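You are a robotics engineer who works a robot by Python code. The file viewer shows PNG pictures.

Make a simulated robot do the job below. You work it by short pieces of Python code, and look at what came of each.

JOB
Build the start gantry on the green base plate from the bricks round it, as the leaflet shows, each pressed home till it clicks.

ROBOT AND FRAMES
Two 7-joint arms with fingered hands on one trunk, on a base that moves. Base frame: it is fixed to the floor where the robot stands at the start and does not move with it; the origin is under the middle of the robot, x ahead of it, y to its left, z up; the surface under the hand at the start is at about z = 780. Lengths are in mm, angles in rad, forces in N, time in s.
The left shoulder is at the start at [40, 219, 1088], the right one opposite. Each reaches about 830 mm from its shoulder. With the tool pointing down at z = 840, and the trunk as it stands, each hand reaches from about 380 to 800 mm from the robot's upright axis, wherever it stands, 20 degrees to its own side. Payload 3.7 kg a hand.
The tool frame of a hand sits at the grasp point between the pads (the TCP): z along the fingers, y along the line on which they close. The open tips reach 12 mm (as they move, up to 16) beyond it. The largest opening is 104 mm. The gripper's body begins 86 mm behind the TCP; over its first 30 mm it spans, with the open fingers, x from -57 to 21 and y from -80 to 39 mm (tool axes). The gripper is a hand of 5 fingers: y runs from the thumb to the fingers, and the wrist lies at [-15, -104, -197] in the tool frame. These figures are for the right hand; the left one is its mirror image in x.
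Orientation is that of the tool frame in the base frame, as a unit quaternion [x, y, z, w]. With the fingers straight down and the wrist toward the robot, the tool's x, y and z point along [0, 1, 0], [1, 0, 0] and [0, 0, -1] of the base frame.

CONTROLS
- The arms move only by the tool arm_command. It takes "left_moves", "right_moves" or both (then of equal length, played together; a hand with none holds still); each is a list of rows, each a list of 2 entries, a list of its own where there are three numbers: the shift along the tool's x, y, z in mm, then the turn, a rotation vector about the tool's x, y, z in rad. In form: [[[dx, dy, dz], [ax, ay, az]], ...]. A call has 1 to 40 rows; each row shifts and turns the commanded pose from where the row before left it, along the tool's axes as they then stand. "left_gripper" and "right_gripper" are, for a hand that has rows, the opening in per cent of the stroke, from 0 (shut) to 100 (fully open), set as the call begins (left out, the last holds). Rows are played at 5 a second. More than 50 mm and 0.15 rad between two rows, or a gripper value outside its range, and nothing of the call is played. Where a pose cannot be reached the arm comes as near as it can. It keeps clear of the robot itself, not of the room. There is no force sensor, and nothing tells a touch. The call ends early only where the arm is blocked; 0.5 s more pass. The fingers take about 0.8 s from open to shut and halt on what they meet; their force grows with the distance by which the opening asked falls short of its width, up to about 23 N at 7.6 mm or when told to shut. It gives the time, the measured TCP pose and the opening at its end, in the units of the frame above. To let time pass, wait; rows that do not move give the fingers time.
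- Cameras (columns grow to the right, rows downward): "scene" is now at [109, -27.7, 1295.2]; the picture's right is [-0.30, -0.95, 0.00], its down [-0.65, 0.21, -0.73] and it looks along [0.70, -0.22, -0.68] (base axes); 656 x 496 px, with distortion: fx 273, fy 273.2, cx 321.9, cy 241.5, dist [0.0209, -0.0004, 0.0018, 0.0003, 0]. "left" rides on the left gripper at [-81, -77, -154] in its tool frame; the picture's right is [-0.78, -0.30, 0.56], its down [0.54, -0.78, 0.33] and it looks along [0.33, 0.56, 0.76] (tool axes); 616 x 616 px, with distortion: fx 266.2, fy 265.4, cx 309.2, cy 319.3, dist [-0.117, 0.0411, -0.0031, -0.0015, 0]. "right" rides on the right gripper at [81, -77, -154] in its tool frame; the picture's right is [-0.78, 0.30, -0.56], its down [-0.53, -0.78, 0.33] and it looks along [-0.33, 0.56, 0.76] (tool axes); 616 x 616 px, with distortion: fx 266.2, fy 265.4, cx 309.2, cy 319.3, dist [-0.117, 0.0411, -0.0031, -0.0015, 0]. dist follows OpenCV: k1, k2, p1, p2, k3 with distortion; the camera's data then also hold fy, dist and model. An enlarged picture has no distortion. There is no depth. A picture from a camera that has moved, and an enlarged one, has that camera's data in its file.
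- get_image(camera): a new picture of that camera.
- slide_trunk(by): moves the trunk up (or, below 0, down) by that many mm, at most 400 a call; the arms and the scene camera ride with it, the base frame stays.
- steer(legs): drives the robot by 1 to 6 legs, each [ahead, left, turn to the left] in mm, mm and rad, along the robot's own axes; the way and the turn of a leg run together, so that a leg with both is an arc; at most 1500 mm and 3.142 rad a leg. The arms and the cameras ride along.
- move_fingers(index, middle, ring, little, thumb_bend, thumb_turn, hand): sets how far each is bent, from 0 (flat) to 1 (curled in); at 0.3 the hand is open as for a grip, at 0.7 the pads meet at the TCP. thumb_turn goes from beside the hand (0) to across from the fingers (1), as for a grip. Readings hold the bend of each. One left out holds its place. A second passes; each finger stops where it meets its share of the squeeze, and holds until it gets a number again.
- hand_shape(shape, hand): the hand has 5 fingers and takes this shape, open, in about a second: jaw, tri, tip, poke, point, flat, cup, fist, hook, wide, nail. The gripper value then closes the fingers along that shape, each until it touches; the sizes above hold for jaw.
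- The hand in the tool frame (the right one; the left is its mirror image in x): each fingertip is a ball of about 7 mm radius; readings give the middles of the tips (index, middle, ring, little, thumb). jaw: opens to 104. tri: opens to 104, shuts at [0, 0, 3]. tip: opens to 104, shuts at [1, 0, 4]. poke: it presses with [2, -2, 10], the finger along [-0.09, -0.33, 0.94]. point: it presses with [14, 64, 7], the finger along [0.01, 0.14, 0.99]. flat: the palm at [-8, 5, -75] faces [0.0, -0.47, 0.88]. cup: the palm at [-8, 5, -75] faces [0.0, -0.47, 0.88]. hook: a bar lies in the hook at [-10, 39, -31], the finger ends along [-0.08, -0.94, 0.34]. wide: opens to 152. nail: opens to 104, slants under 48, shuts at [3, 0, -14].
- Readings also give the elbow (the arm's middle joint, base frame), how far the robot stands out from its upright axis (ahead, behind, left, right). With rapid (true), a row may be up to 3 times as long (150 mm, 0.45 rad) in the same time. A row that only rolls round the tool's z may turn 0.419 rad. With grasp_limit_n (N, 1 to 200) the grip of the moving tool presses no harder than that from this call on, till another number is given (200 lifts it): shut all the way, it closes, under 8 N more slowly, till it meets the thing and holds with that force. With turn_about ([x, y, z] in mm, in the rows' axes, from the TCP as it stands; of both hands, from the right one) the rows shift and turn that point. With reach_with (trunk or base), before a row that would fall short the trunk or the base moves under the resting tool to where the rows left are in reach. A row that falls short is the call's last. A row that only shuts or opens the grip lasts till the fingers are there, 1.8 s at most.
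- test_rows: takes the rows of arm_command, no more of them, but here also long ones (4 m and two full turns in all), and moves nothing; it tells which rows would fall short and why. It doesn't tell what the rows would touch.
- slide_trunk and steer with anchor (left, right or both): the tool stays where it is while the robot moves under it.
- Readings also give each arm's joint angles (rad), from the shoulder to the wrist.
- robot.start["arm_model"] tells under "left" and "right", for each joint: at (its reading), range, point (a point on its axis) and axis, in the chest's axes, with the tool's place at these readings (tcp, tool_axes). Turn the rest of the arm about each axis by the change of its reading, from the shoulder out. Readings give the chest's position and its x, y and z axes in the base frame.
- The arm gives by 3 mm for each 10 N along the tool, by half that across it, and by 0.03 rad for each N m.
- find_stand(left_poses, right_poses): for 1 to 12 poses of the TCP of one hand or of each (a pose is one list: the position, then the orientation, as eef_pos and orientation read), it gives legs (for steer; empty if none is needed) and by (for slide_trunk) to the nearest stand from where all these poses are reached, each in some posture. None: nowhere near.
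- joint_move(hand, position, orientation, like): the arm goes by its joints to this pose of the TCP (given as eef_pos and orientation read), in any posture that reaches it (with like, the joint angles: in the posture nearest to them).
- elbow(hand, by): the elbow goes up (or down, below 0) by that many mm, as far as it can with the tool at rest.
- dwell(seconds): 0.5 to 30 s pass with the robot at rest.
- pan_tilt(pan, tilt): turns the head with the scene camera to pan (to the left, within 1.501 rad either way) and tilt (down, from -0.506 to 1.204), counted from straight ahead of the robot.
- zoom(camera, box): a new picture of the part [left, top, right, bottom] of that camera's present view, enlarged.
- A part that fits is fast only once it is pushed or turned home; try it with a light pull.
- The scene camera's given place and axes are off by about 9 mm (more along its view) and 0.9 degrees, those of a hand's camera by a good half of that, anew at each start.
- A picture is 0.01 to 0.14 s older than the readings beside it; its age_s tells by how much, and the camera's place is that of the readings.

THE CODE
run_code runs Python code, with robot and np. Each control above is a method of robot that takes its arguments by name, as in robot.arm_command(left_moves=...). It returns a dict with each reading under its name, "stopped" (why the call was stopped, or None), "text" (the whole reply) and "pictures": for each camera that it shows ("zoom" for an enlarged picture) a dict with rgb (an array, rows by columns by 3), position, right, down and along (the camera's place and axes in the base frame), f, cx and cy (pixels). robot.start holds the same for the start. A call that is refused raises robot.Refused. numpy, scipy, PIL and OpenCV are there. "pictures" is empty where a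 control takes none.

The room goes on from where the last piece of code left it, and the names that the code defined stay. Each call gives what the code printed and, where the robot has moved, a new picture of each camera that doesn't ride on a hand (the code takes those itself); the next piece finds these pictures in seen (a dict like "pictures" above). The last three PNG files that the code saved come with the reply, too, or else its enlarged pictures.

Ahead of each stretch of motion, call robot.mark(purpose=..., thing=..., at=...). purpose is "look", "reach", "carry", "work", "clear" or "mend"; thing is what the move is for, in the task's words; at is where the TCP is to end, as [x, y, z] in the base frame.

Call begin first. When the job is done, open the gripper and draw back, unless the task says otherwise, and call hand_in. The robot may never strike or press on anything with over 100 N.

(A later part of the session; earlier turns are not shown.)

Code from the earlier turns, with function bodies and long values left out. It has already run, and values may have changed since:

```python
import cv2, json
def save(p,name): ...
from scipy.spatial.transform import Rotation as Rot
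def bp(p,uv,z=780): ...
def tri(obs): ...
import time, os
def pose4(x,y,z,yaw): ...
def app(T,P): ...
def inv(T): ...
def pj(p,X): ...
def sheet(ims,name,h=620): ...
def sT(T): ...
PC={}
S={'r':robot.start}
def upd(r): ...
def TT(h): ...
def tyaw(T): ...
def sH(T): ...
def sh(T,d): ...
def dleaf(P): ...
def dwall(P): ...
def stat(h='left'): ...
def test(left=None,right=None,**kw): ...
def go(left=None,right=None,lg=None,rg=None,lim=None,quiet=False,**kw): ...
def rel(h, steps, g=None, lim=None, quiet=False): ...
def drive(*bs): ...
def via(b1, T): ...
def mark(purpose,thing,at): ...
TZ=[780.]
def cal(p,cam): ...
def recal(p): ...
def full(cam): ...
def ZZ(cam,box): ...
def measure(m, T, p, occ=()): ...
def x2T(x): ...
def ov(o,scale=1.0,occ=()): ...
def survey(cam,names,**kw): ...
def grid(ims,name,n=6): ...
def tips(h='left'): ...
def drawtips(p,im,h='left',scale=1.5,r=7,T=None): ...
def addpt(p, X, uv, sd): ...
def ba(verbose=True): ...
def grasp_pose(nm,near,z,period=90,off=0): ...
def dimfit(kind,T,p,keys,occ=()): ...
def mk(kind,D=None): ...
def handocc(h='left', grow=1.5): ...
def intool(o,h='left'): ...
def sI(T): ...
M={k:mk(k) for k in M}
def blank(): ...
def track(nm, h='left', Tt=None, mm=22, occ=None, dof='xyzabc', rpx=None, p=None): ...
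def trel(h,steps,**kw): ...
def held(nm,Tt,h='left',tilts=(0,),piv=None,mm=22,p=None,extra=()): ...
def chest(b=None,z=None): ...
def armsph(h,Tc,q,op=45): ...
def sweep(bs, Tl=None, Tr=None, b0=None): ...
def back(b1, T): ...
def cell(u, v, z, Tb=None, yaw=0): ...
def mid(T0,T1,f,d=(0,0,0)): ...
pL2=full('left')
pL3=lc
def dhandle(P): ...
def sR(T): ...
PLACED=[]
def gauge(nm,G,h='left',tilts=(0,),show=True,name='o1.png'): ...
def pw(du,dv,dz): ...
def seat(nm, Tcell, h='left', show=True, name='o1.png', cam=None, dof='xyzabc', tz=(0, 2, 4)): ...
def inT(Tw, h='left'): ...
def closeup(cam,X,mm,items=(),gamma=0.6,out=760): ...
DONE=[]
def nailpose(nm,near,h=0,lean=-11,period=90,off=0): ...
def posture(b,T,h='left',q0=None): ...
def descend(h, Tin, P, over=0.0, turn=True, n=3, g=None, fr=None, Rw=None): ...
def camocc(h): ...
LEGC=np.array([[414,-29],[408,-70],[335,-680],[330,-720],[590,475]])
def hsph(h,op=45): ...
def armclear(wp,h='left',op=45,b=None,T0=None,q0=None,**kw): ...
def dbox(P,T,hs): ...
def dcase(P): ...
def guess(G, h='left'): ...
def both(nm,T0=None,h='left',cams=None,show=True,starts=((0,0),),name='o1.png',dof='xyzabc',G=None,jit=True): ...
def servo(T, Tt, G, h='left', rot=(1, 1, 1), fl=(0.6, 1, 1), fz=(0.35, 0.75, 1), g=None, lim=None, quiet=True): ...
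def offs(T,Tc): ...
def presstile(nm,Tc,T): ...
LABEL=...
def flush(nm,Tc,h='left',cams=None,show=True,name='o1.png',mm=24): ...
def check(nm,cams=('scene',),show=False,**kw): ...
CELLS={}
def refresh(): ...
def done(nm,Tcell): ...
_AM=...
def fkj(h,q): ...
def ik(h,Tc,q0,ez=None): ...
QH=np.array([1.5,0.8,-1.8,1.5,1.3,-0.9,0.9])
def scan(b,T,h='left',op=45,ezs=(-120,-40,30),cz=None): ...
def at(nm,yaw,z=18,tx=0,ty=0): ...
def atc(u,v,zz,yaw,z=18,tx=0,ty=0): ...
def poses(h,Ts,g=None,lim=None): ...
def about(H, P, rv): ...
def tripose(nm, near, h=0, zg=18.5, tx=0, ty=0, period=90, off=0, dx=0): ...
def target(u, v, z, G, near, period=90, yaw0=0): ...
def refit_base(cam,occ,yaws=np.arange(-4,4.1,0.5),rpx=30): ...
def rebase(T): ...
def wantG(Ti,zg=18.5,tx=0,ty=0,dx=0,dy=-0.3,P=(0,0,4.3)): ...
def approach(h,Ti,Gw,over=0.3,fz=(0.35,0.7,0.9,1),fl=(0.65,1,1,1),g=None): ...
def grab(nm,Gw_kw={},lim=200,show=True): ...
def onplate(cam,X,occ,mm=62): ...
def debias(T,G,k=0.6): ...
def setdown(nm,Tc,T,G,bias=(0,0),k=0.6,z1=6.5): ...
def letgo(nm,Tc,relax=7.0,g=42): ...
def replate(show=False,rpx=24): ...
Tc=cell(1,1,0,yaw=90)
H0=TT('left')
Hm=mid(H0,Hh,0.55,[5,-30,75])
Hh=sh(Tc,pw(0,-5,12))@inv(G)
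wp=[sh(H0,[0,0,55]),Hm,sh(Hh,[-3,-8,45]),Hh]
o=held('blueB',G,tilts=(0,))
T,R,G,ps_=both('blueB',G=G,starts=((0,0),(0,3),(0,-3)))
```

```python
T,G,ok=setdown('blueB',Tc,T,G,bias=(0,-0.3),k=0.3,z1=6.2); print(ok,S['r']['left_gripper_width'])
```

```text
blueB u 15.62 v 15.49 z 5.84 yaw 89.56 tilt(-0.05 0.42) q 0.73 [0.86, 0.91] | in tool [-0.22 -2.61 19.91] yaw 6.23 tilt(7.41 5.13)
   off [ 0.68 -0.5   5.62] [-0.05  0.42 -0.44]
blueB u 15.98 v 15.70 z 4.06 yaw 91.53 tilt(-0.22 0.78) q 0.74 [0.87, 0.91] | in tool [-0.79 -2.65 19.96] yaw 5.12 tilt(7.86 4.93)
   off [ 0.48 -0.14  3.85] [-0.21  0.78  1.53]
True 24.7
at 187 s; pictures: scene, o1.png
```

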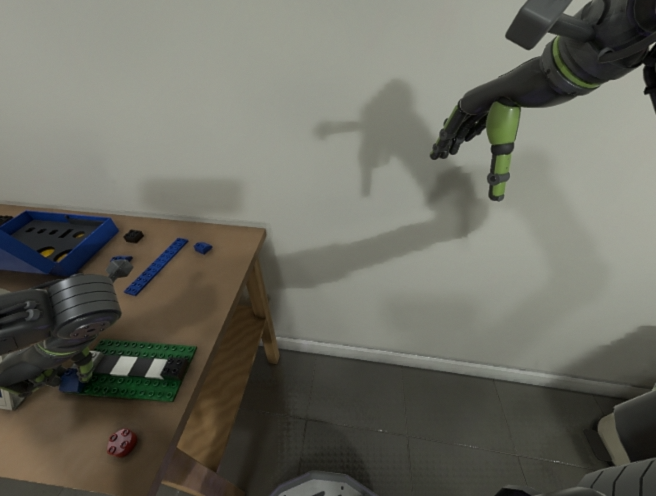

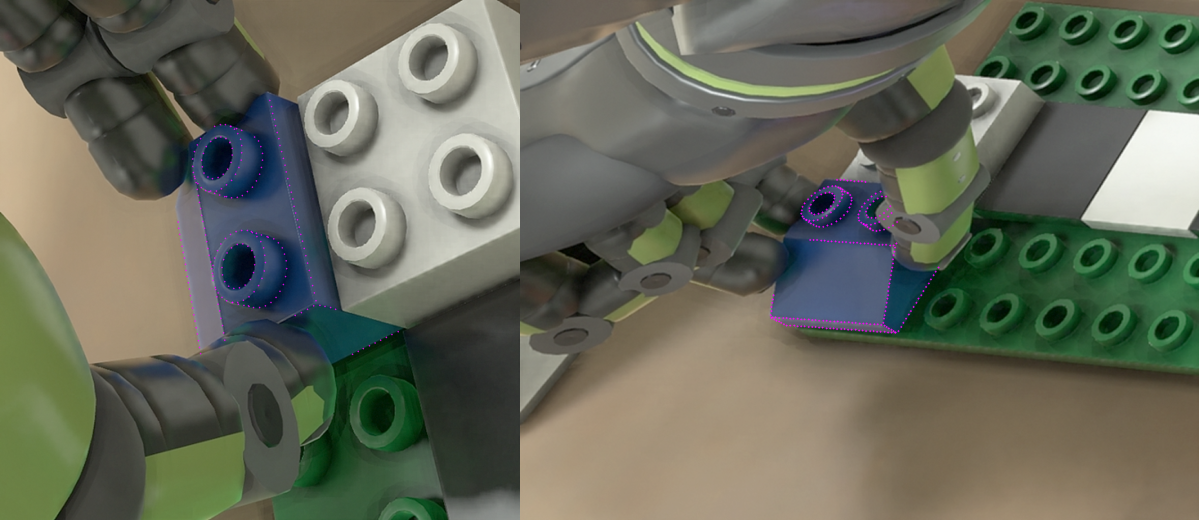

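```python
mark('work','blue slope',Tc@inv(G)); z0=TT('left')[2,3]
rel('left',[np.r_[pw(0,0.2,-1.5),0,0,np.radians(-0.8)],[0,0,-1.5]],quiet=True)
T,R,G,ps_=both('blueB',G=G,show=False); d,a=offs(T,Tc)
if np.abs(d[:2]).max()<0.7 and d[2]<4.0:
    rel('left',[[0,0,-2],[0,0,-2.5],[0,0,-2.5],[0,0,-2],[0,0,0]],lim=200)
    flush('blueB',Tc,mm=30); print(tips()[[0,1,4]].ravel(),z0)
```

```text
blueB u 16.16 v 15.79 z 3.26 yaw 90.28 tilt(0.19 -0.45) q 0.73 [0.85, 0.89] | in tool [-0.21 -2.62 19.75] yaw 5.79 tilt(6.61 5.38)
t 188.4 left [453.1 -555.5 806.8] yaw 91.4 zdir(-7.1 5.6) w 22.6 q [1.705, 0.796, -2.068, 1.96, 1.114, -1.813, 2.429] elb [268.7, -490.2, 1109.8] base [146.2, -989.5, 0.321] chest z 1087.4
blueB u 16.00 v 16.00 z -0.04 yaw 90.00 tilt(0.46 0.10) q 0.74 [0.87, 0.89] | in tool [0.08 -2.28 19.09] yaw 5.87 tilt(6.82 5.94)
   blueB: height -0.04 tilt 0.46 0.10 | height only 0.08 (q 0.72)
[ -8.3  19.2   4.2   8.   17.8   4.1  -0.5 -20.4   1.4] 812.1
at 188 s; pictures: scene, o1.png
```

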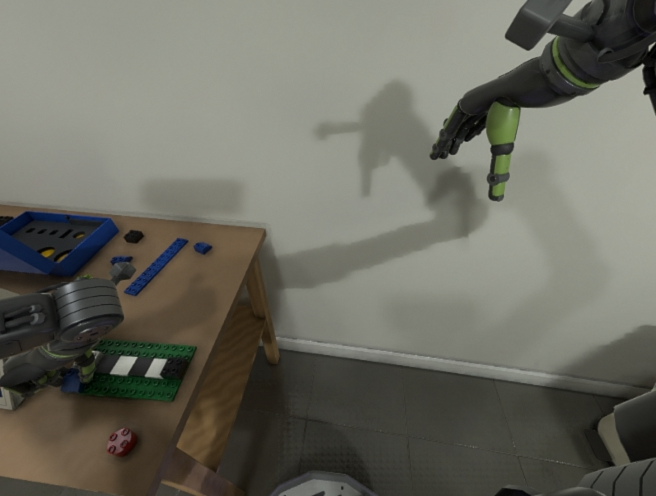

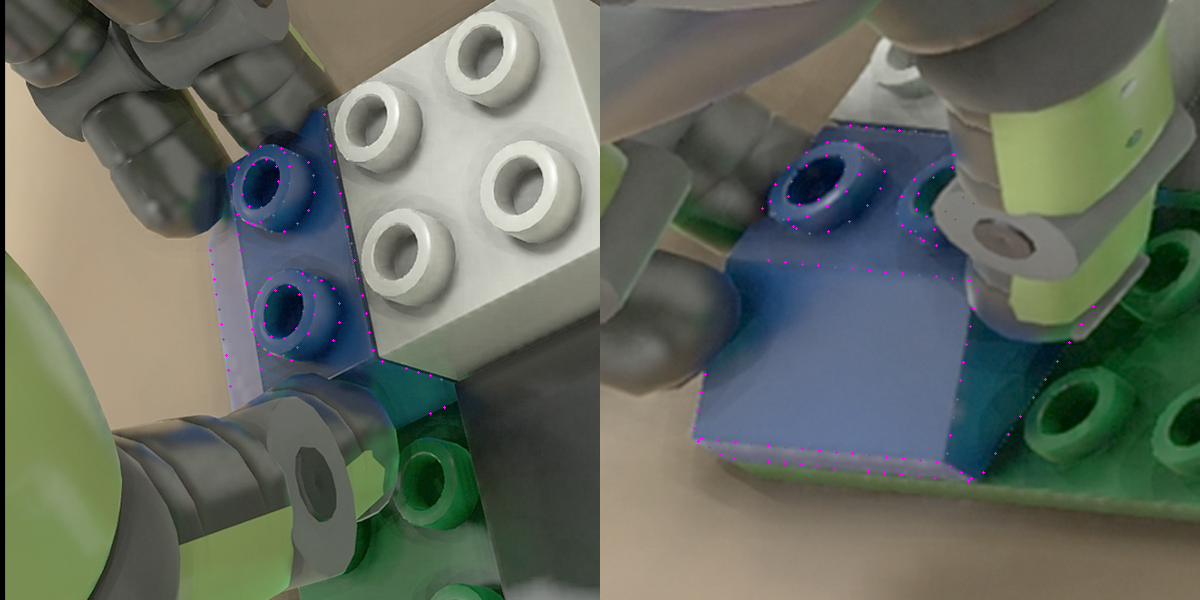

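```python
def crop(p,box,s):
    im=np.asarray(p['rgb']).astype(np.uint8)[box[1]:box[3],box[0]:box[2]]; im=cv2.resize(im,None,fx=s,fy=s,interpolation=cv2.INTER_CUBIC)
    for x in range((box[0]//20+1)*20,box[2],20): cv2.putText(im,str(x),(int((x-box[0]+.5)*s)-10,10),0,0.35,(255,255,0),1); cv2.line(im,(int((x-box[0]+.5)*s),12),(int((x-box[0]+.5)*s),18),(255,255,0),1)
    for y in range((box[1]//20+1)*20,box[3],20): cv2.putText(im,str(y),(0,int((y-box[1]+.5)*s)+3),0,0.35,(255,255,0),1); cv2.line(im,(24,int((y-box[1]+.5)*s)),(30,int((y-box[1]+.5)*s)),(255,255,0),1)
    return im
sheet([crop(pL3,(300,100,560,380),3),crop(pL2,(360,230,616,506),3)],'o1.png',840)
pS4=full('scene'); pz4=ZZ('scene',[0,190,200,340]); save(pz4,'z1.png')
```

```text
at 188 s; pictures: o1.png, z1.png
```

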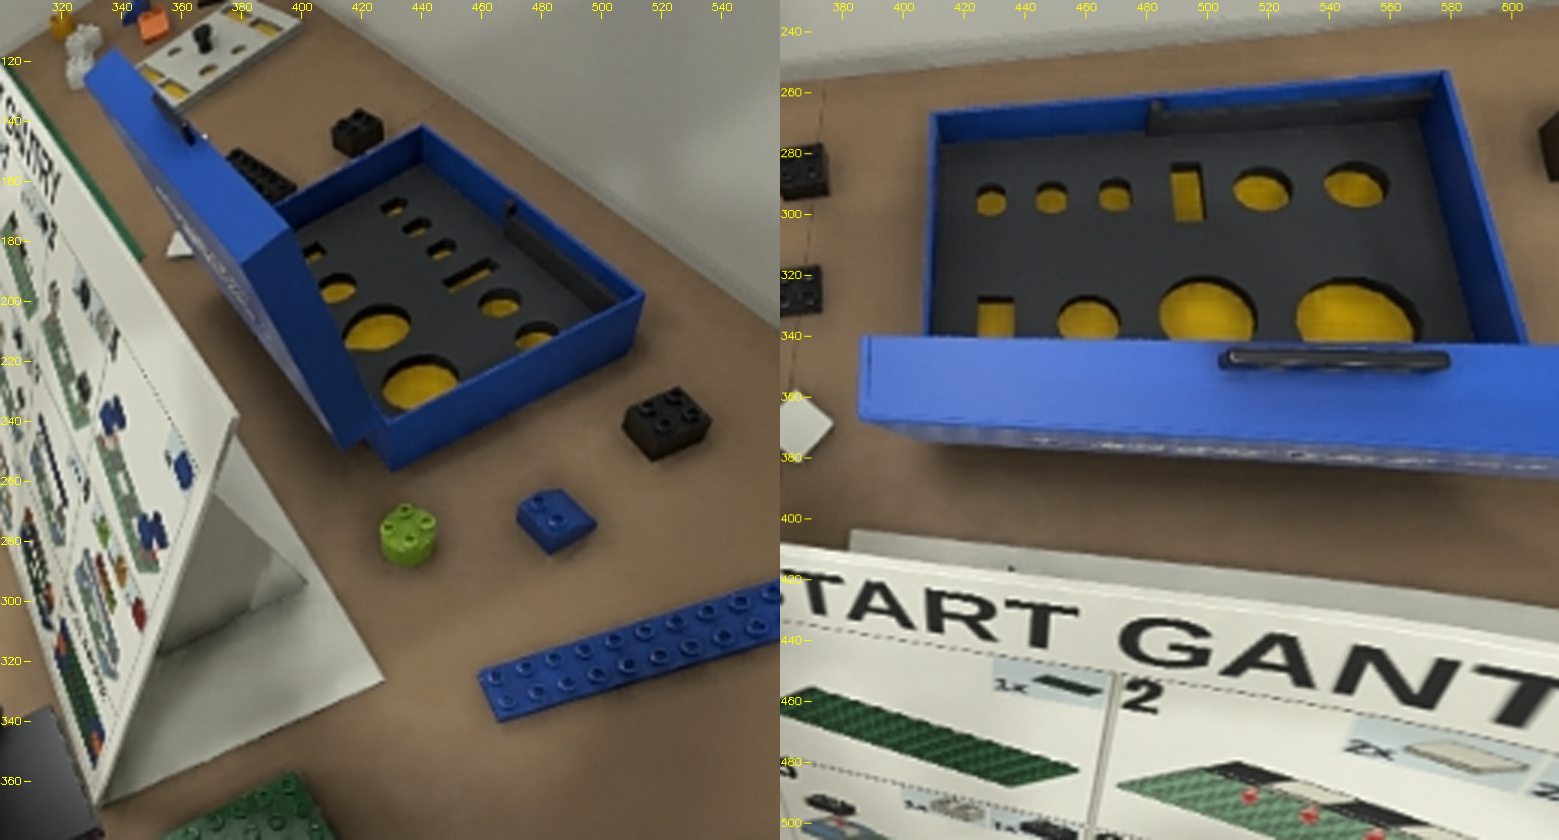

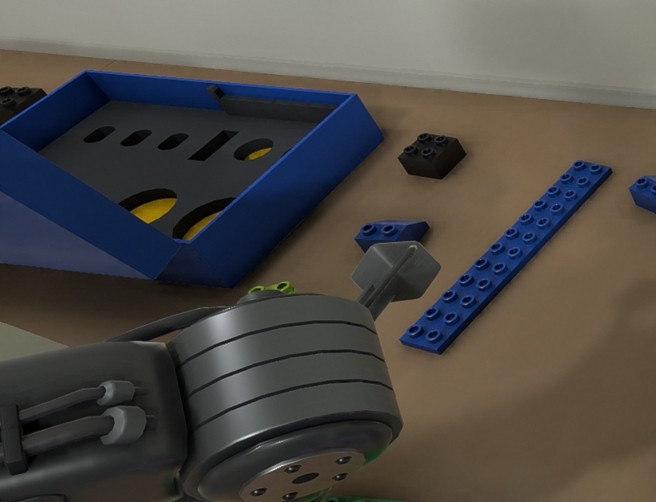

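```python
a=recal(pL3); b=recal(pL2); c=recal(pz4)
print('case back right top',tri([(a,(514,197)),(b,(579,253)),(c,(357,94))]),'back left top',tri([(a,(440,141)),(b,(409,267)),(c,(84,71))]))
print('front right bottom',bp(a,[(430,256)],TZ[0]),bp(c,[(233,288)],TZ[0]),'lid bottom outer',tri([(a,(413,249)),(c,(156,279))]))
L1=tri([(a,(337,116)),(b,(386,340))]); L0=tri([(a,(327,125)),(b,(385,367))]); print('lid top left',L1,L0)
print('lid top right',bp(a,[(397,176)],L1[0][2]),bp(a,[(380,188)],L0[0][2]))
print('prop',bp(a,[(402,293),(353,317)],TZ[0]+3),'foot',bp(a,[(428,326)],TZ[0]+2))
blank()
```

```text
case back right top (array([ 859.26, -396.22,  830.54]), [1.66, 0.47, 1.51]) back left top (array([ 888.16, -147.87,  829.89]), [0.85, 0.53, 1.26])
front right bottom [[ 693.98 -372.75  780.56]] [[ 691.92 -376.11  780.56]] lid bottom outer (array([ 663.8 , -366.71,  822.72]), [1.21, 1.21])
lid top left (array([ 680.71, -123.94, 1000.08]), [0.38, 0.38]) (array([ 655.61, -121.29,  995.26]), [0.76, 0.76])
lid top right [[ 652.19 -375.17 1000.08]] [[ 625.8  -371.11  995.26]]
prop [[ 601.72 -413.48  783.56]
 [ 495.48 -401.45  783.56]] foot [[ 601.47 -499.27  782.56]]
at 188 s; pictures: n.png
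```

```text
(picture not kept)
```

```python
def dcase(P):
    Tl=pose4(672,-247,911,np.radians(-6.6)); Tl[:3,:3]=Tl[:3,:3]@Rot.from_euler('y',-12,degrees=True).as_matrix()
    return np.minimum(dbox(P,pose4(790,-261.5,805,np.radians(-6.8)),[85,126,26]),dbox(P,Tl,[15,127,91]))
def score(b,T,h='left',op=45,ez=25):
    C=chest(b); Tc=inv(C)@T; rg=_AM[h]['range']; q0=QH.copy(); q0[6]=0.9+np.radians(tyaw(Tc))*1.1; q,e=ik(h,Tc,q0,ez)
    s=armsph(h,Tc,q,op); W=app(C,s[:,:3]); n=len(hsph(h)); mg=np.minimum(q-rg[:,0],rg[:,1]-q); mg[3]=min(rg[3,1]-q[3],q[3]-0.45)
    cl=(np.minimum.reduce([dleaf(W),dwall(W),dhandle(W),dcase(W)])-s[:,3])[n+1:].min()
    return min(mg.min()*200,cl)-e*5
def standok(b):
    C=chest(b); lg=np.linalg.norm(LEGC-np.array(b[:2]),axis=1).min()-262
    Tc=inv(chest())@TT('right'); s=armsph('right',Tc,np.array(S['r']['right_joint angles']),104); W=app(C,s[:,:3]); wl=(np.minimum(dwall(W),dleaf(W))-s[:,3]).min()
    rear=app(C,[[-387,150,0],[-387,-150,0],[-300,250,0],[-300,-250,0]]); low=(rear[:,1]+1440+0.125*(rear[:,0]+91)).min()
    return min(lg+10,wl,low,dwall(rear).min())
def stands(tasks,xs,ys,hs,top=5):
    out=[]
    for x in xs:
        for y in ys:
            for hd in hs:
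                b=(x,y,hd); s0=standok(b)
                if s0<30: continue
                sc=[]
                for T in tasks:
                    sc.append(score(b,T))
                    if sc[-1]<-15: break
                out.append((round(min(sc)),b,round(s0),[round(s) for s in sc]))
    out.sort(reverse=True)
    for o in out[:top]: print(o)
tD=tripose('blueD',64,zg=17,period=360,off=90); tC=tripose('blueC',88,zg=17,period=360,off=90); tBR=atc(11,5,0,86); tBL=atc(1,5,0,86)
t0=time.time()
stands([tD,tBR],range(120,300,40),range(-1120,-960,40),range(0,41,10))
print(); stands([tC,tBL],range(200,400,40),range(-1160,-980,40),range(-10,31,10))
print(); stands([tC,tBL,tD,tBR],range(200,400,40),range(-1160,-980,40),range(-10,31,10)); print(time.time()-t0)
```

```text
(50, (160, -1120, 0), 64, [50, 55])
(46, (240, -1080, 20), 39, [74, 46])
(46, (160, -1080, 0), 104, [62, 46])
(45, (200, -1080, 10), 67, [69, 45])
(37, (160, -1040, 0), 110, [70, 37])

(48, (280, -1120, 10), 37, [48, 72])
(37, (280, -1120, 0), 79, [37, 57])
(35, (240, -1120, 0), 74, [35, 75])
(32, (320, -1160, -10), 90, [50, 32])
(30, (320, -1120, -10), 95, [30, 32])

(21, (200, -1080, 0), 109, [27, 76, 81, 21])
(14, (240, -1040, 10), 80, [21, 31, 81, 14])
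(10, (240, -1000, 20), 42, [24, 69, 85, 10])
(9, (200, -1000, 10), 57, [23, 68, 80, 9])
(7, (240, -1040, 20), 64, [7, 83, 81, 36])
14.825422525405884
at 188 s; pictures: none, as the robot has not moved
```

```python
letgo('blueB',Tc,g=40)
Tg=tripose('blueD',64,h=19,zg=17,period=360,off=90,dx=3); print(sH(Tg))
bD=(195,-1085,8)
Tup=Tg.copy(); Tup[:3,3]=[640,-690,885]; Tcar=via(bD,Tup); print(sH(Tcar))
wp=[sh(TT('left'),[1,-4,45]),Tcar]; armclear(wp,blend=35,op=42); sweep([bD],Tl=Tcar)
```

```text
[786.4 -660.0 816.6] yaw 63.8 zdir(0.0 0.0)
[512.7 -520.7 885.0] yaw 74.2 zdir(0.0 0.0)
{'hand leaf': (-9, 4, 15), 'arm leaf': (101, 5, 6)} ik err 0.0 end elbow [ 220.13 -474.59 1140.72] q [ 1.88  0.94 -1.99  1.9   1.08 -1.59  1.94]
{'left leaf': (-9, (148, -993)), 'left wall': (188, (194, -1085)), 'right wall': (133, (193, -1080)), 'legs': (64, (146, -989))}
at 190 s; pictures: scene
```

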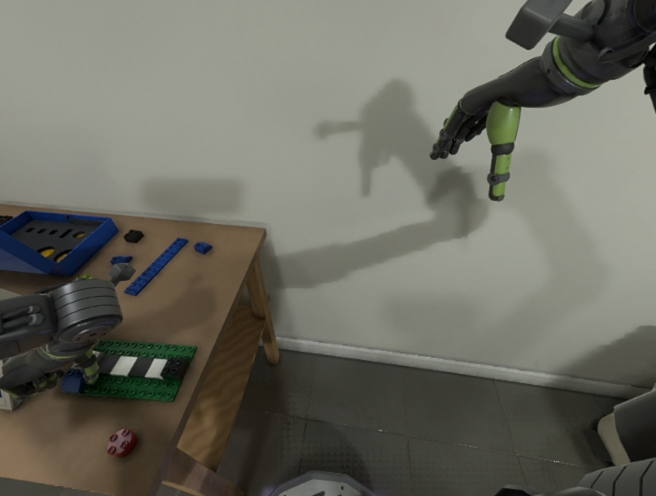

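```python
Tcar[:3,3]=[540,-590,880]
wp=[sh(TT('left'),[1,-4,45]),Tcar]; armclear(wp,blend=35,op=42); sweep([bD],Tl=Tcar)
mark('reach','blue slope',Tg)
go(left=wp,blend=35,lg=46)
drive(bD)
wp=[sh(Tg,[-15,-8,35]),Tg]; armclear(wp,blend=30)
go(left=wp,blend=30,vend=7)
replate(); blank()
```

```text
{'hand leaf': (21, 0, 12)} ik err 0.0 end elbow [ 278.03 -502.98 1143.62] q [ 1.83  0.74 -1.94  1.88  1.14 -1.66  2.11]
{'left leaf': (46, (146, -989)), 'left wall': (165, (194, -1085)), 'right wall': (133, (193, -1080)), 'legs': (64, (146, -989))}
t 192.7 left [540.9 -590.2 879.9] yaw 74.3 zdir(0.0 0.1) w 47.8 q [1.84, 0.747, -1.953, 1.897, 1.136, -1.658, 2.119] elb [279.7, -502.2, 1145.6] base [146.2, -989.5, 0.321] chest z 1087.1
base [195.6, -1085.9, 0.14] t 194.4 out [546.0, 386.0, 491.0, 589.0]
{'hand wall': (47, 6, 0)} ik err 0.0 end elbow [ 456.03 -670.59 1096.9 ] q [ 1.63  0.57 -1.97  1.1   1.11 -1.26  1.67]
t 196.4 left [785.4 -658.8 818.2] yaw 63.9 zdir(0.0 0.0) w 48.1 q [1.621, 0.588, -1.946, 1.122, 1.089, -1.279, 1.676] elb [455.7, -666.7, 1094.5] base [195.6, -1085.8, 0.14] chest z 1088.5
Traceback (most recent call last):
  File "code106", line 9, in <module>
    replate(); blank()
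    ~~~~~~~^^
  File "code96", line 9, in replate
    T1,s=coarse(m,T0,p,rpx,np.radians(np.arange(-3,3.1,0.5)),occ); T1,q=fit(m,T1,[p],occ=occ,rngs=(7,5,3,2))
         ~~~~~~^^^^^^^^^^^^^^^^^^^^^^^^^^^^^^^^^^^^^^^^^^^^^^^^^^
TypeError: argument of type 'NoneType' is not iterable
at 196 s; pictures: scene
```

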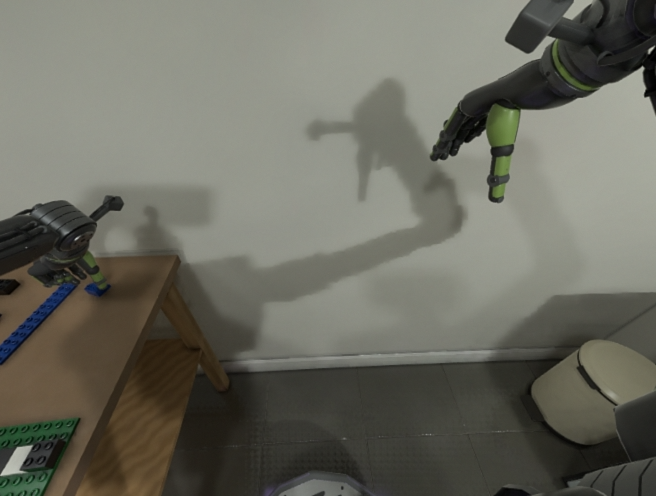

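```python
mark('look','green base plate',TT('left'))
upd(robot.pan_tilt(pan=0.6,tilt=0.85))
replate(show=True)
ims=survey('scene',['base','blueC','bbrickC','green','p12','red'],occ=[handocc(),camocc('left')]+PLACED)+survey('left',['blueD','p12'],occ=[handocc()]); ba(); refresh()
for nm in ('blueB','wbrickC','bbrickB'): check(nm)
```

```text
plate [474.70 -638.69 780.56] yaw 85.69 tilt(0.00 0.00) 0.90 was [473.94 -637.09 780.56] yaw 86.08 tilt(0.00 0.00)
base scene [474.65 -638.92 780.82] yaw 85.70 tilt(0.07 0.05) 0.91
blueC scene [741.27 -471.36 779.14] yaw -2.26 tilt(-0.93 -0.03) 0.86
green scene [666.67 -428.65 778.60] yaw 16.56 tilt(-0.50 -1.01) 0.92
p12 scene [732.19 -567.25 779.45] yaw 164.34 tilt(-0.18 0.05) 0.90
red scene [363.03 -681.22 779.75] yaw 23.40 tilt(-0.05 0.32) 0.90
blueD left [790.46 -660.27 779.28] yaw -26.39 tilt(-0.20 0.14) 0.78
p12 left [733.27 -566.44 779.37] yaw 164.47 tilt(0.10 0.09) 0.50
scene [ -1.11 -10.28  -2.59  -0.45   3.4   -1.47] +- [0.68 0.71 0.83 0.28 0.36 0.35]
left [ 2.35  2.35  7.14  3.15 -2.25  0.55] +- [0.39 0.4  0.81 0.32 0.33 0.36]
right [ 3.44 -0.75 -1.91 -0.45 -0.41 -2.11] +- [2.05 2.08 2.54 1.65 1.71 1.83]
table 780.49 +- 0.84 n 101 median chi 0.71 bad []
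stop noise rms [0.43 0.43 0.57 0.41 0.33 0.29] scale {'tile': np.float64(-1.2), 'brick': np.float64(-2.4), 'p6': np.float64(-1.1), 'p12': np.float64(-0.7), 'base': np.float64(0.1), 'slope': np.float64(-0.3), 'round': np.float64(-1.4)}
blueB u 16.00 v 16.00 z 0.18 yaw 90.00 tilt(0.17 -0.59) q 0.82 [0.91] | 
   blueB: height 0.18 tilt 0.17 -0.59 | height only 0.20 (q 0.79)
wbrickC u 16.00 v 48.00 z 0.28 yaw -90.00 tilt(-0.39 0.10) q 0.94 [0.9] | 
   wbrickC: height 0.28 tilt 0.39 -0.10 | height only 0.11 (q 0.95)
bbrickB u 176.00 v 48.00 z -0.02 yaw -90.00 tilt(0.64 -0.11) q 0.88 [0.91] | 
   bbrickB: height -0.02 tilt -0.64 0.11 | height only 0.25 (q 0.87)
at 198 s; pictures: scene, o2.png
```

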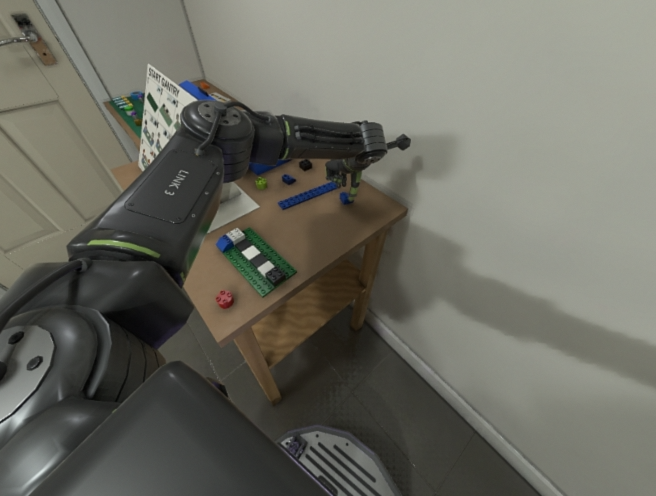

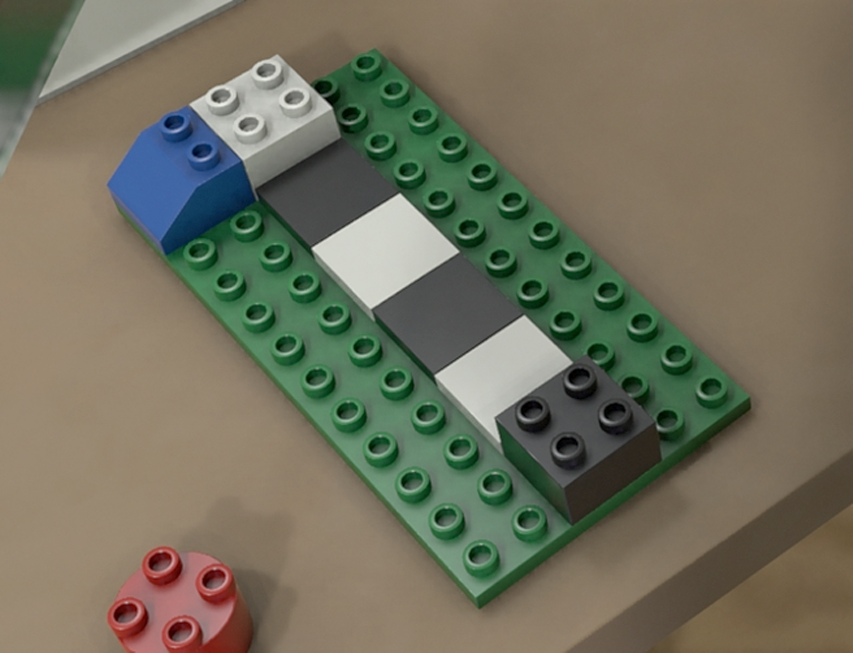

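```python
mark('reach','blue slope',Tg)
G=grab('blueD',dict(zg=17.6,dx=3),lim=10)
Tc=cell(11,5,0,yaw=-90); print(sT(Tc)); Hh=sh(Tc,pw(0,5,12))@inv(G); print(sH(Hh))
H0=TT('left'); wp=[sh(H0,[-3,0,55]),sh(Hh,[10,0,42]),Hh]; armclear(wp,blend=35,op=32); test(left=wp,blend=35)
```

```text
hover in tool [-4.19 0.30 36.91] yaw -179.89 tilt(0.21 0.02) 0.80
t 201.2 left [786.6 -659.3 797.5] yaw 63.9 zdir(0.2 0.2) w 26.7 q [1.58, 0.572, -1.944, 1.091, 1.07, -1.25, 1.688] elb [457.7, -669.7, 1087.6] base [195.6, -1085.8, 0.14] chest z 1088.5
held  in tool [-3.12 -2.29 16.37] yaw 179.75 tilt(0.54 0.02) 0.69 [ -9.1  17.9   4.3   8.8  18.    3.7  -0.4 -23.1   2.4]
[501.17 -720.18 786.89] yaw -4.31 tilt(0.00 0.00)
[503.4 -718.1 815.3] yaw 85.4 zdir(-0.5 0.1)
{'hand wall': (48, 0, 0)} ik err 0.0 end elbow [ 343.89 -578.66 1103.05] q [ 1.7   1.03 -2.02  2.28  1.08 -1.84  2.62]
left 11 rows leaflet 162 (row 6, part 18) wall 48
every row is in reach
left fingertips at the last pose, as now bent (base frame): [[515.0, -700.0, 811.0], [498.0, -699.0, 811.0], [479.0, -722.0, 876.0], [468.0, -721.0, 882.0], [502.0, -740.0, 812.0]]
at 201 s; pictures: scene, o1.png
```

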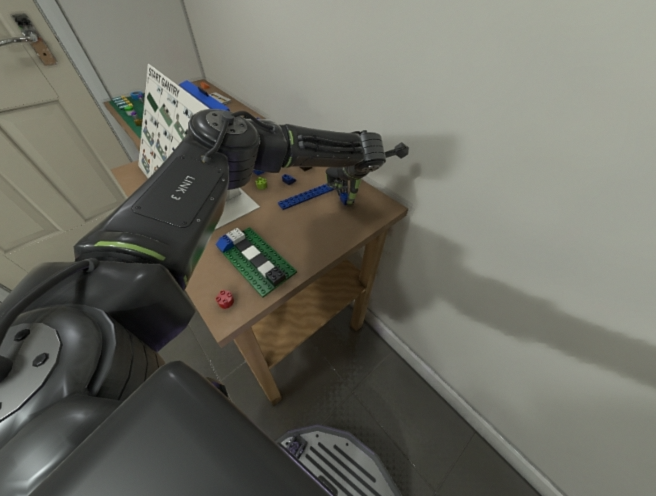

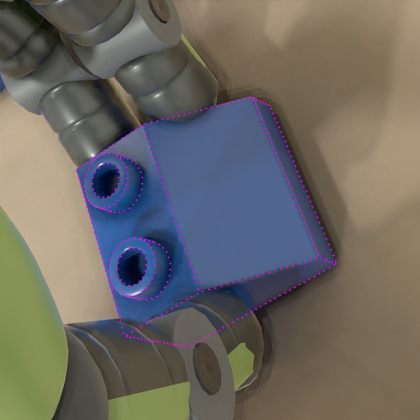

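```python
mark('carry','blue slope',Tc@inv(G))
go(left=wp,blend=35,vend=6)
o=held('blueD',G,tilts=(-4,0,4)); G=intool(o); print(sI(G),o['q'])
T,R,G,ps_=both('blueD',G=G); print(sT(S['plate_left']),sT(S['plate_scene']),tips()[[0,1,4]].ravel())
```

```text
t 204.2 left [504.4 -716.6 815.1] yaw 85.4 zdir(-0.6 -0.4) w 26.7 q [1.742, 1.033, -2.054, 2.288, 1.101, -1.822, 2.62] elb [341.8, -577.4, 1106.5] base [195.6, -1085.8, 0.14] chest z 1085.6
in tool [-3.31 -2.54 16.43] yaw 179.39 tilt(1.46 -0.28) 0.6984171723822089
blueD u 176.28 v 85.49 z 12.36 yaw -89.61 tilt(0.30 -0.21) q 0.80 [0.67, 0.77] | in tool [-3.42 -3.00 15.81] yaw 179.33 tilt(0.18 -0.05)
[477.27 -638.39 780.01] yaw 85.74 tilt(0.00 0.00) [474.80 -638.44 780.32] yaw 85.71 tilt(0.00 0.00) [ -9.1  17.9   4.3   8.6  18.2   3.    0.3 -22.9   2.9]
at 204 s; pictures: scene, o1.png
```

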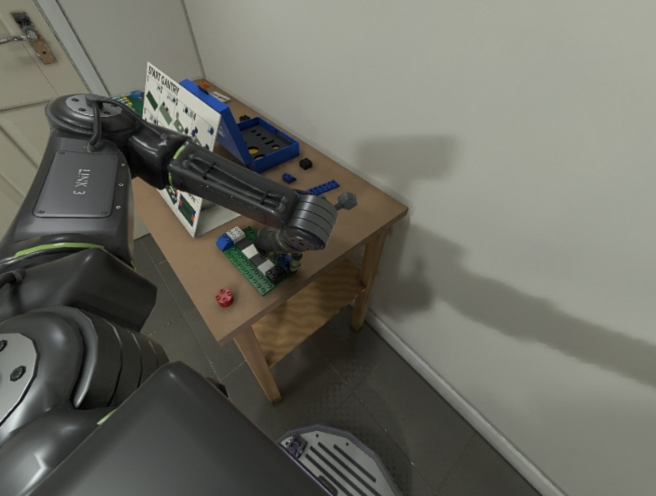

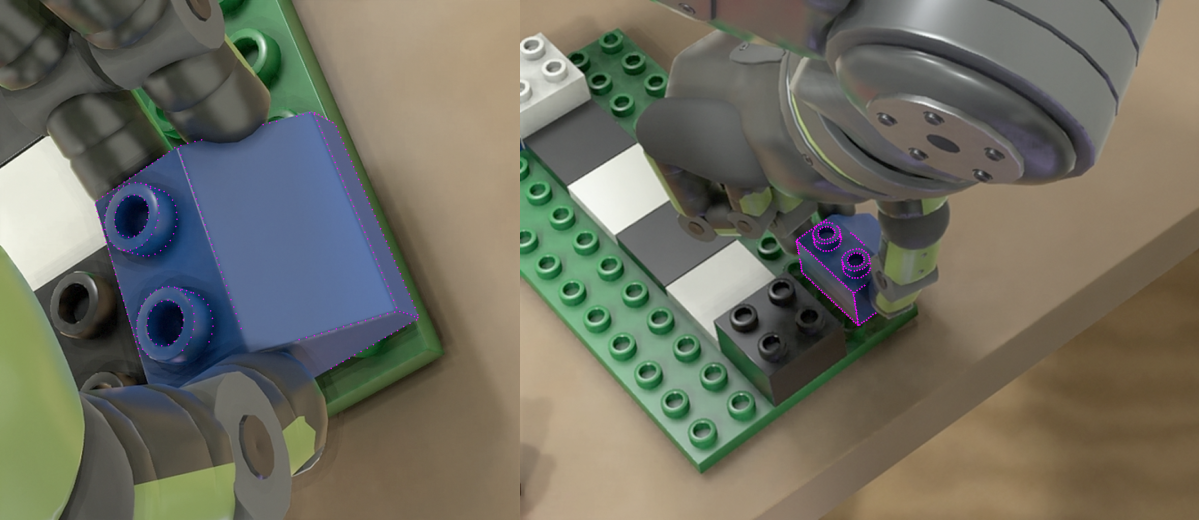

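```python
lib=r'''
BASE0=mk('base')
class Comp:
    kind='base'; h=6.4; comp=True
    def __init__(s,parts): s.parts=parts; s.cache={}
    def samples(s,cam,step=1.5):
        key=(tuple(np.round(cam/1.5).astype(int)),step)
        if key in s.cache: return s.cache[key]
        P=[];Tn=[]
        for i,(m,T) in enumerate(s.parts):
            p,t=m.samples(app(inv(T),cam),step); p=app(T,p); t=t@T[:3,:3].T; ok=np.ones(len(p),bool)
            for j,(m2,T2) in enumerate(s.parts):
                if j!=i and j>0: Ti=inv(T2); ok[ok]&=~m2.hides(app(Ti,p[ok]),app(Ti,cam),eps=-0.15)
            P.append(p[ok]); Tn.append(t[ok])
        if len(s.cache)>40: s.cache.clear()
        s.cache[key]=(np.vstack(P),np.vstack(Tn)); return s.cache[key]
def refresh():
    PLACED[:]=[(M[PC[n][0]],PC['base'][1]@CELLS[n]) for n in DONE]
    for n,(m,T) in zip(DONE,PLACED): PC[n]=(PC[n][0],T)
    M['base']=Comp([(BASE0,np.eye(4))]+[(M[PC[n][0]],CELLS[n]) for n in DONE])
def vis(m,T,p,occ=(),step=1.5):
    c=np.array(p['position'],float); P,Tn=m.samples(app(inv(T),c),step); W=app(T,P)
    uv=pj(p,W); h,w=p['rgb'].shape[:2]; ok=(uv[:,0]>3)&(uv[:,0]<w-4)&(uv[:,1]>3)&(uv[:,1]<h-4); P,Tn,W=P[ok],Tn[ok],W[ok]; ok=np.ones(len(P),bool)
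    if len(P)==0: return P,Tn
    for o in occ:
        if callable(o): ok&=~o(W,p)
        elif not (getattr(m,'comp',False) and any(o is x for x in PLACED)):
            mm,TT_=o; Ti=inv(TT_); ok&=~mm.hides(app(Ti,W),app(Ti,c),eps=-0.15)
    return P[ok],Tn[ok]
def check(nm,cams=('scene',),show=False,**kw):
    i=DONE.index(nm); Tc=PC['base'][1]@CELLS[nm]; DONE.pop(i); refresh()
    try: r=flush(nm,Tc,cams=cams,show=show,**kw)
    finally: DONE.insert(i,nm); refresh()
    return r
'''
open('lib8.py','w').write(lib); exec(lib); refresh()
t0=time.time(); T,R,G,ps_=both('blueD',G=G,show=False); print(sT(S['plate_left']),sT(S['plate_scene']),time.time()-t0)
T,G,ok=setdown('blueD',Tc,T,G,bias=(0,0.4),k=0,z1=6.5); print(ok,S['r']['left_gripper_width'])
```

```text
blueD u 176.23 v 85.48 z 12.34 yaw -89.64 tilt(0.27 -0.07) q 0.79 [0.66, 0.77] | in tool [-3.41 -2.98 15.82] yaw 179.34 tilt(0.33 -0.09)
[477.25 -638.43 780.02] yaw 85.75 tilt(0.00 0.00) [474.81 -638.50 780.37] yaw 85.71 tilt(0.00 0.00) 9.107675552368164
blueD u 175.98 v 79.86 z 6.70 yaw -89.85 tilt(0.98 0.85) q 0.69 [0.71, 0.78] | in tool [-3.59 -3.12 15.65] yaw 179.07 tilt(1.27 0.57)
   off [-0.14  0.02  6.7 ] [-0.98 -0.84  0.15]
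blueD u 176.15 v 80.14 z 3.77 yaw -89.90 tilt(-0.49 0.33) q 0.82 [0.64, 0.79] | in tool [-3.43 -2.77 15.93] yaw 179.00 tilt(1.25 -0.10)
   off [ 0.14 -0.15  3.77] [ 0.49 -0.33  0.1 ]
True 26.7
at 206 s; pictures: scene, o1.png
```

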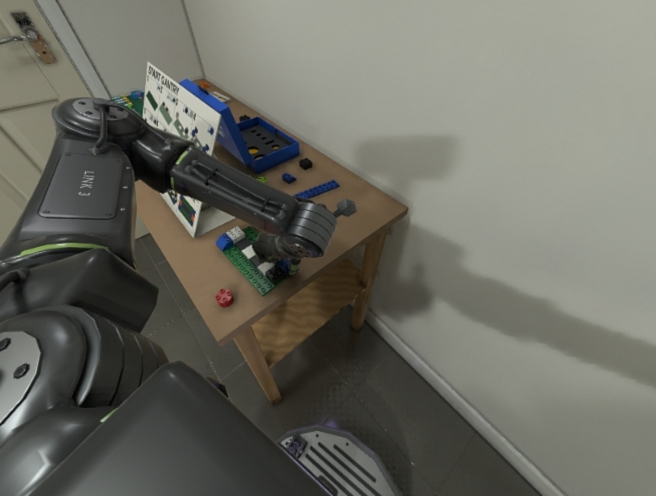

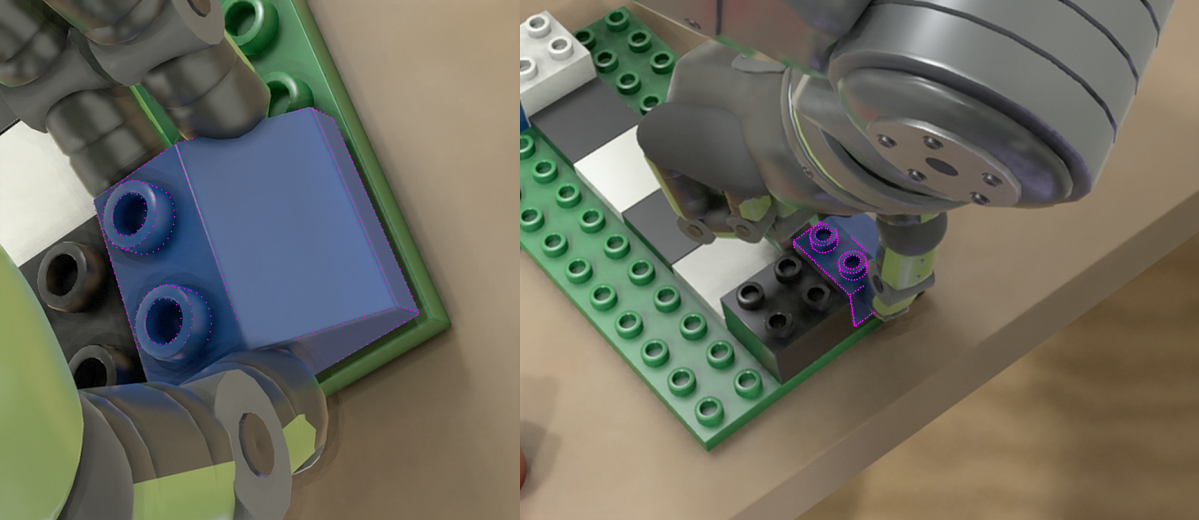

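```python
def press(nm,Tc,G,depth=11.5,mm=30):
    mark('work',LABEL[nm],Tc@inv(G)); z0=TT('left')[2,3]; k=depth/11.5
    rel('left',[[0,0,-1.5*k],[0,0,-2.5*k],[0,0,-2.5*k],[0,0,-2.5*k],[0,0,-2.5*k],[0,0,0]],lim=200)
    d,a=flush(nm,Tc,mm=mm); print('   went down %.1f'%(z0-TT('left')[2,3]),tips()[[0,1,4]].ravel()); return d,a
press('blueD',Tc,G)
```

```text
t 207.1 left [500.1 -717.2 802.2] yaw 85.1 zdir(-0.7 0.8) w 24.3 q [1.7, 1.021, -2.07, 2.288, 1.056, -1.82, 2.641] elb [346.8, -578.3, 1095.9] base [195.6, -1085.8, 0.14] chest z 1084.8
blueD u 176.00 v 80.00 z 0.61 yaw -90.00 tilt(-0.64 -0.42) q 0.81 [0.62, 0.8] | in tool [-2.97 -2.55 14.92] yaw 179.11 tilt(0.20 0.23)
   blueD: height 0.61 tilt 0.64 0.42 | height only 0.40 (q 0.68)
   went down 5.1 [ -9.1  17.9   4.3   9.4  18.1   2.6  -0.2 -23.1   2.5]
at 207 s; pictures: scene, o1.png
```

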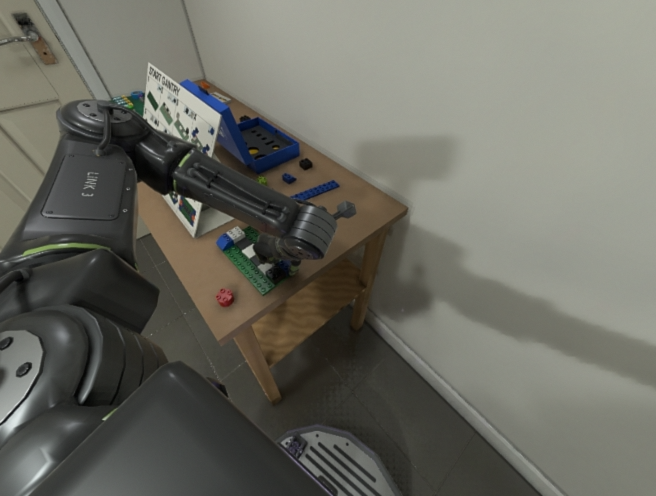

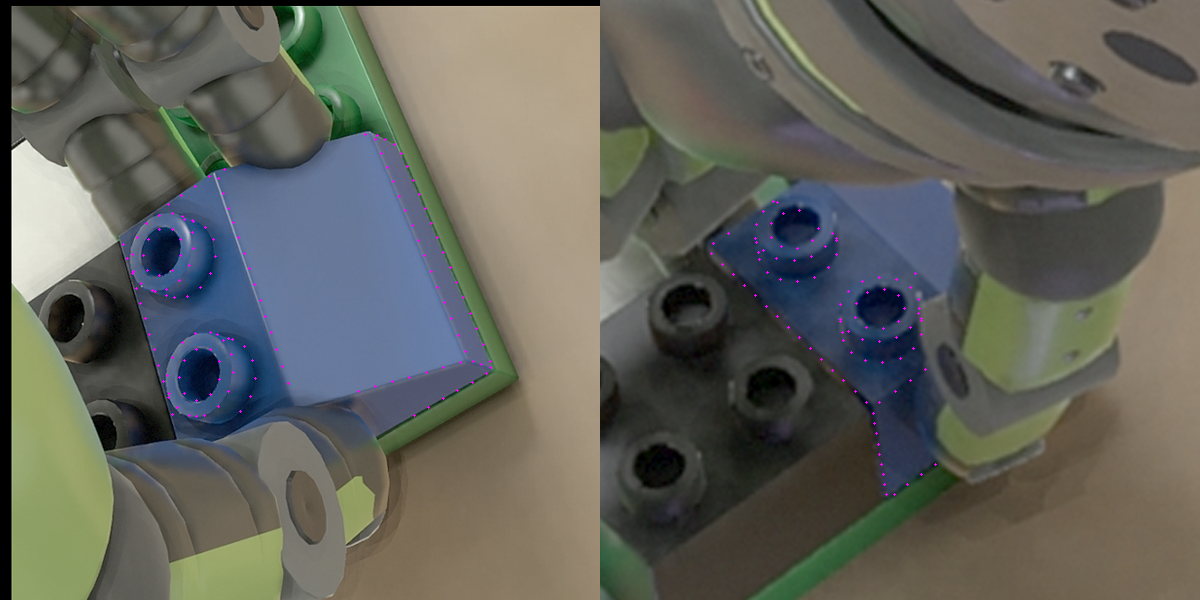

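```python
rel('left',[[0,0,4],[0,0,3]],quiet=True)
rel('left',[[0,0,0],[0,0,2],pw(0,-1,1.8)],g=36,quiet=True)
rel('left',[[0,0,0],[0,0,-2.5],[0,0,-2.5],[0,0,-2.5],[0,0,-2],[0,0,0]],g=0,lim=200)
flush('blueD',Tc,mm=30); print(tips()[[0,1,4]].ravel())
```

```text
t 211.5 left [498.4 -717.3 803.1] yaw 85.1 zdir(-0.5 0.6) w 26.4 q [1.696, 1.025, -2.08, 2.288, 1.045, -1.81, 2.646] elb [347.9, -576.3, 1102.7] base [195.6, -1085.8, 0.14] chest z 1087.7
blueD u 176.00 v 80.00 z 0.00 yaw -90.00 tilt(-0.12 0.09) q 0.79 [0.58, 0.81] | in tool [-4.20 -0.59 15.65] yaw 178.87 tilt(0.60 0.46)
   blueD: height 0.00 tilt 0.12 -0.09 | height only -0.03 (q 0.78)
[ -8.   20.3   3.2   7.7  20.1   2.9  -0.1 -20.5   2. ]
at 212 s; pictures: scene, o1.png
```

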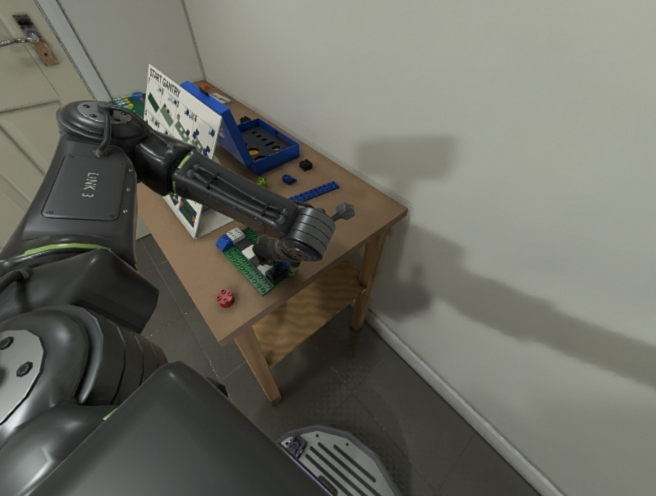

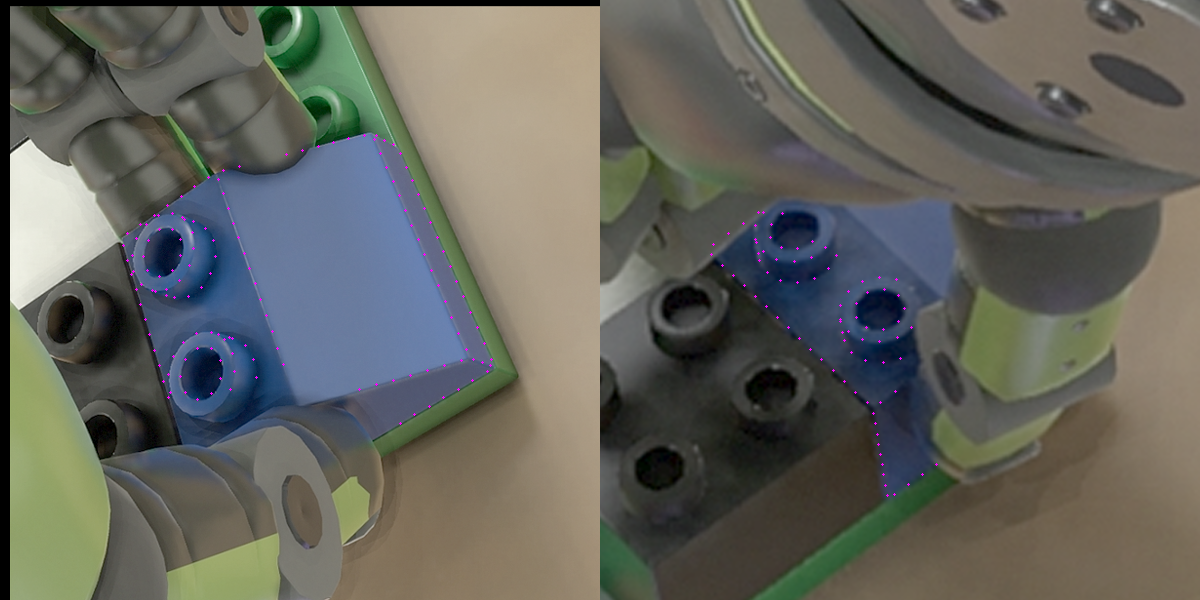

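```python
letgo('blueD',Tc,relax=6.5,g=40)
Tg=tripose('blueC',88,h=19,zg=18,period=360,off=90,dx=3); print(sH(Tg))
bC=(275,-1120,8)
Tcar=Tg.copy(); Tcar[:3,3]=[590,-600,880]
wp=[sh(TT('left'),[2,0,50]),Tcar]; armclear(wp,blend=35,op=42); sweep([bC],Tl=Tcar)
mark('reach','blue slope',Tg)
go(left=wp,blend=35,lg=46)
drive(bC)
wp=[sh(Tg,[-8,-15,35]),Tg]; armclear(wp+[sh(Tg,[0,0,-19])],blend=30); test(left=wp+[sh(Tg,[0,0,-19])],blend=30)
replate(); blank()
```

```text
[737.3 -472.1 817.5] yaw 88.0 zdir(0.0 0.0)
{'hand leaf': (65, 6, 18)} ik err 0.0 end elbow [ 315.94 -568.99 1128.38] q [ 1.88  1.11 -2.    1.84  1.11 -1.72  2.1 ]
{'left leaf': (65, (195, -1085)), 'left wall': (127, (275, -1120)), 'right wall': (50, (275, -1120)), 'legs': (128, (195, -1085))}
t 215.2 left [586.4 -599.8 880.7] yaw 88.1 zdir(0.0 0.1) w 48.6 q [1.885, 1.121, -2.0, 1.862, 1.103, -1.733, 2.107] elb [315.3, -567.3, 1124.4] base [195.6, -1085.8, 0.14] chest z 1087.2
base [275.6, -1118.6, 0.138] t 216.9 out [487.0, 387.0, 570.0, 587.0]
{'hand leaf': (114, 1, 18), 'arm leaf': (38, 5, 3), 'hand wall': (80, 5, 0), 'hand case': (42, 6, 13)} ik err 0.0 end elbow [ 444.59 -622.03 1089.55] q [ 1.62  0.96 -2.03  1.05  1.13 -1.22  1.68]
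left 7 rows leaflet 114 (row 1, part 18) wall 80
every row is in reach
left fingertips at the last pose, as now bent (base frame): [[746.0, -442.0, 794.0], [729.0, -441.0, 795.0], [712.0, -478.0, 854.0], [700.0, -479.0, 860.0], [735.0, -504.0, 795.0]]
plate [473.31 -635.50 780.49] yaw 85.91 tilt(0.00 0.00) 0.88 was [475.28 -638.00 780.49] yaw 85.69 tilt(0.00 0.00)
at 217 s; pictures: scene, n.png
```

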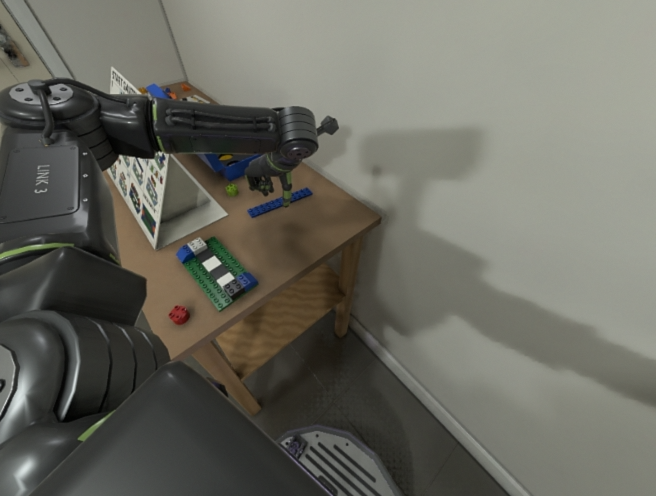

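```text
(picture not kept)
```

```python
go(left=wp,blend=30,vend=7)
ims=survey('left',['bbrickC'],occ=[handocc()])
G=grab('blueC',dict(zg=18.4,dx=3),lim=10)
Tc=cell(1,5,0,yaw=-90); print(sT(Tc)); Hh=sh(Tc,pw(0,5,12))@inv(G); print(sH(Hh))
H0=TT('left'); wp=[sh(H0,[-2,-6,52]),sh(Hh,[25,-6,42]),Hh]; armclear(wp,blend=35,op=32); test(left=wp,blend=35)
```

```text
t 219.2 left [736.6 -470.1 817.9] yaw 88.1 zdir(-0.1 -0.1) w 48.6 q [1.644, 0.986, -1.984, 1.079, 1.105, -1.269, 1.653] elb [439.5, -620.2, 1092.9] base [275.5, -1118.5, 0.138] chest z 1088.4
bbrickC left [828.60 -458.62 780.45] yaw 79.50 tilt(0.14 0.27) 0.68
hover in tool [-4.03 0.97 37.37] yaw -179.93 tilt(0.63 -0.61) 0.74
t 221.8 left [737.7 -470.9 798.0] yaw 88.1 zdir(0.6 0.4) w 29.2 q [1.597, 0.976, -1.983, 1.063, 1.087, -1.227, 1.688] elb [440.8, -619.9, 1084.0] base [275.5, -1118.5, 0.138] chest z 1088.4
held  in tool [-3.38 -0.59 16.90] yaw 179.80 tilt(0.02 0.63) 0.75 [ -9.4  20.6   3.3   9.7  21.2   4.6   0.  -21.3   2.6]
[510.94 -557.99 786.89] yaw -4.09 tilt(0.00 0.00)
[512.6 -557.7 815.8] yaw 85.7 zdir(0.0 0.6)
{'hand leaf': (19, 5, 18), 'arm leaf': (37, 0, 3), 'hand wall': (82, 0, 0), 'hand case': (50, 0, 13)} ik err 0.0 end elbow [ 212.79 -587.02 1072.08] q [ 1.81  1.72 -2.08  2.17  0.76 -1.57  1.89]
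left 9 rows leaflet 19 (row 5, part 18) wall 82
every row is in reach
left fingertips at the last pose, as now bent (base frame): [[523.0, -537.0, 811.0], [505.0, -536.0, 811.0], [487.0, -563.0, 873.0], [475.0, -563.0, 879.0], [510.0, -579.0, 812.0]]
at 222 s; pictures: scene, o1.png
```

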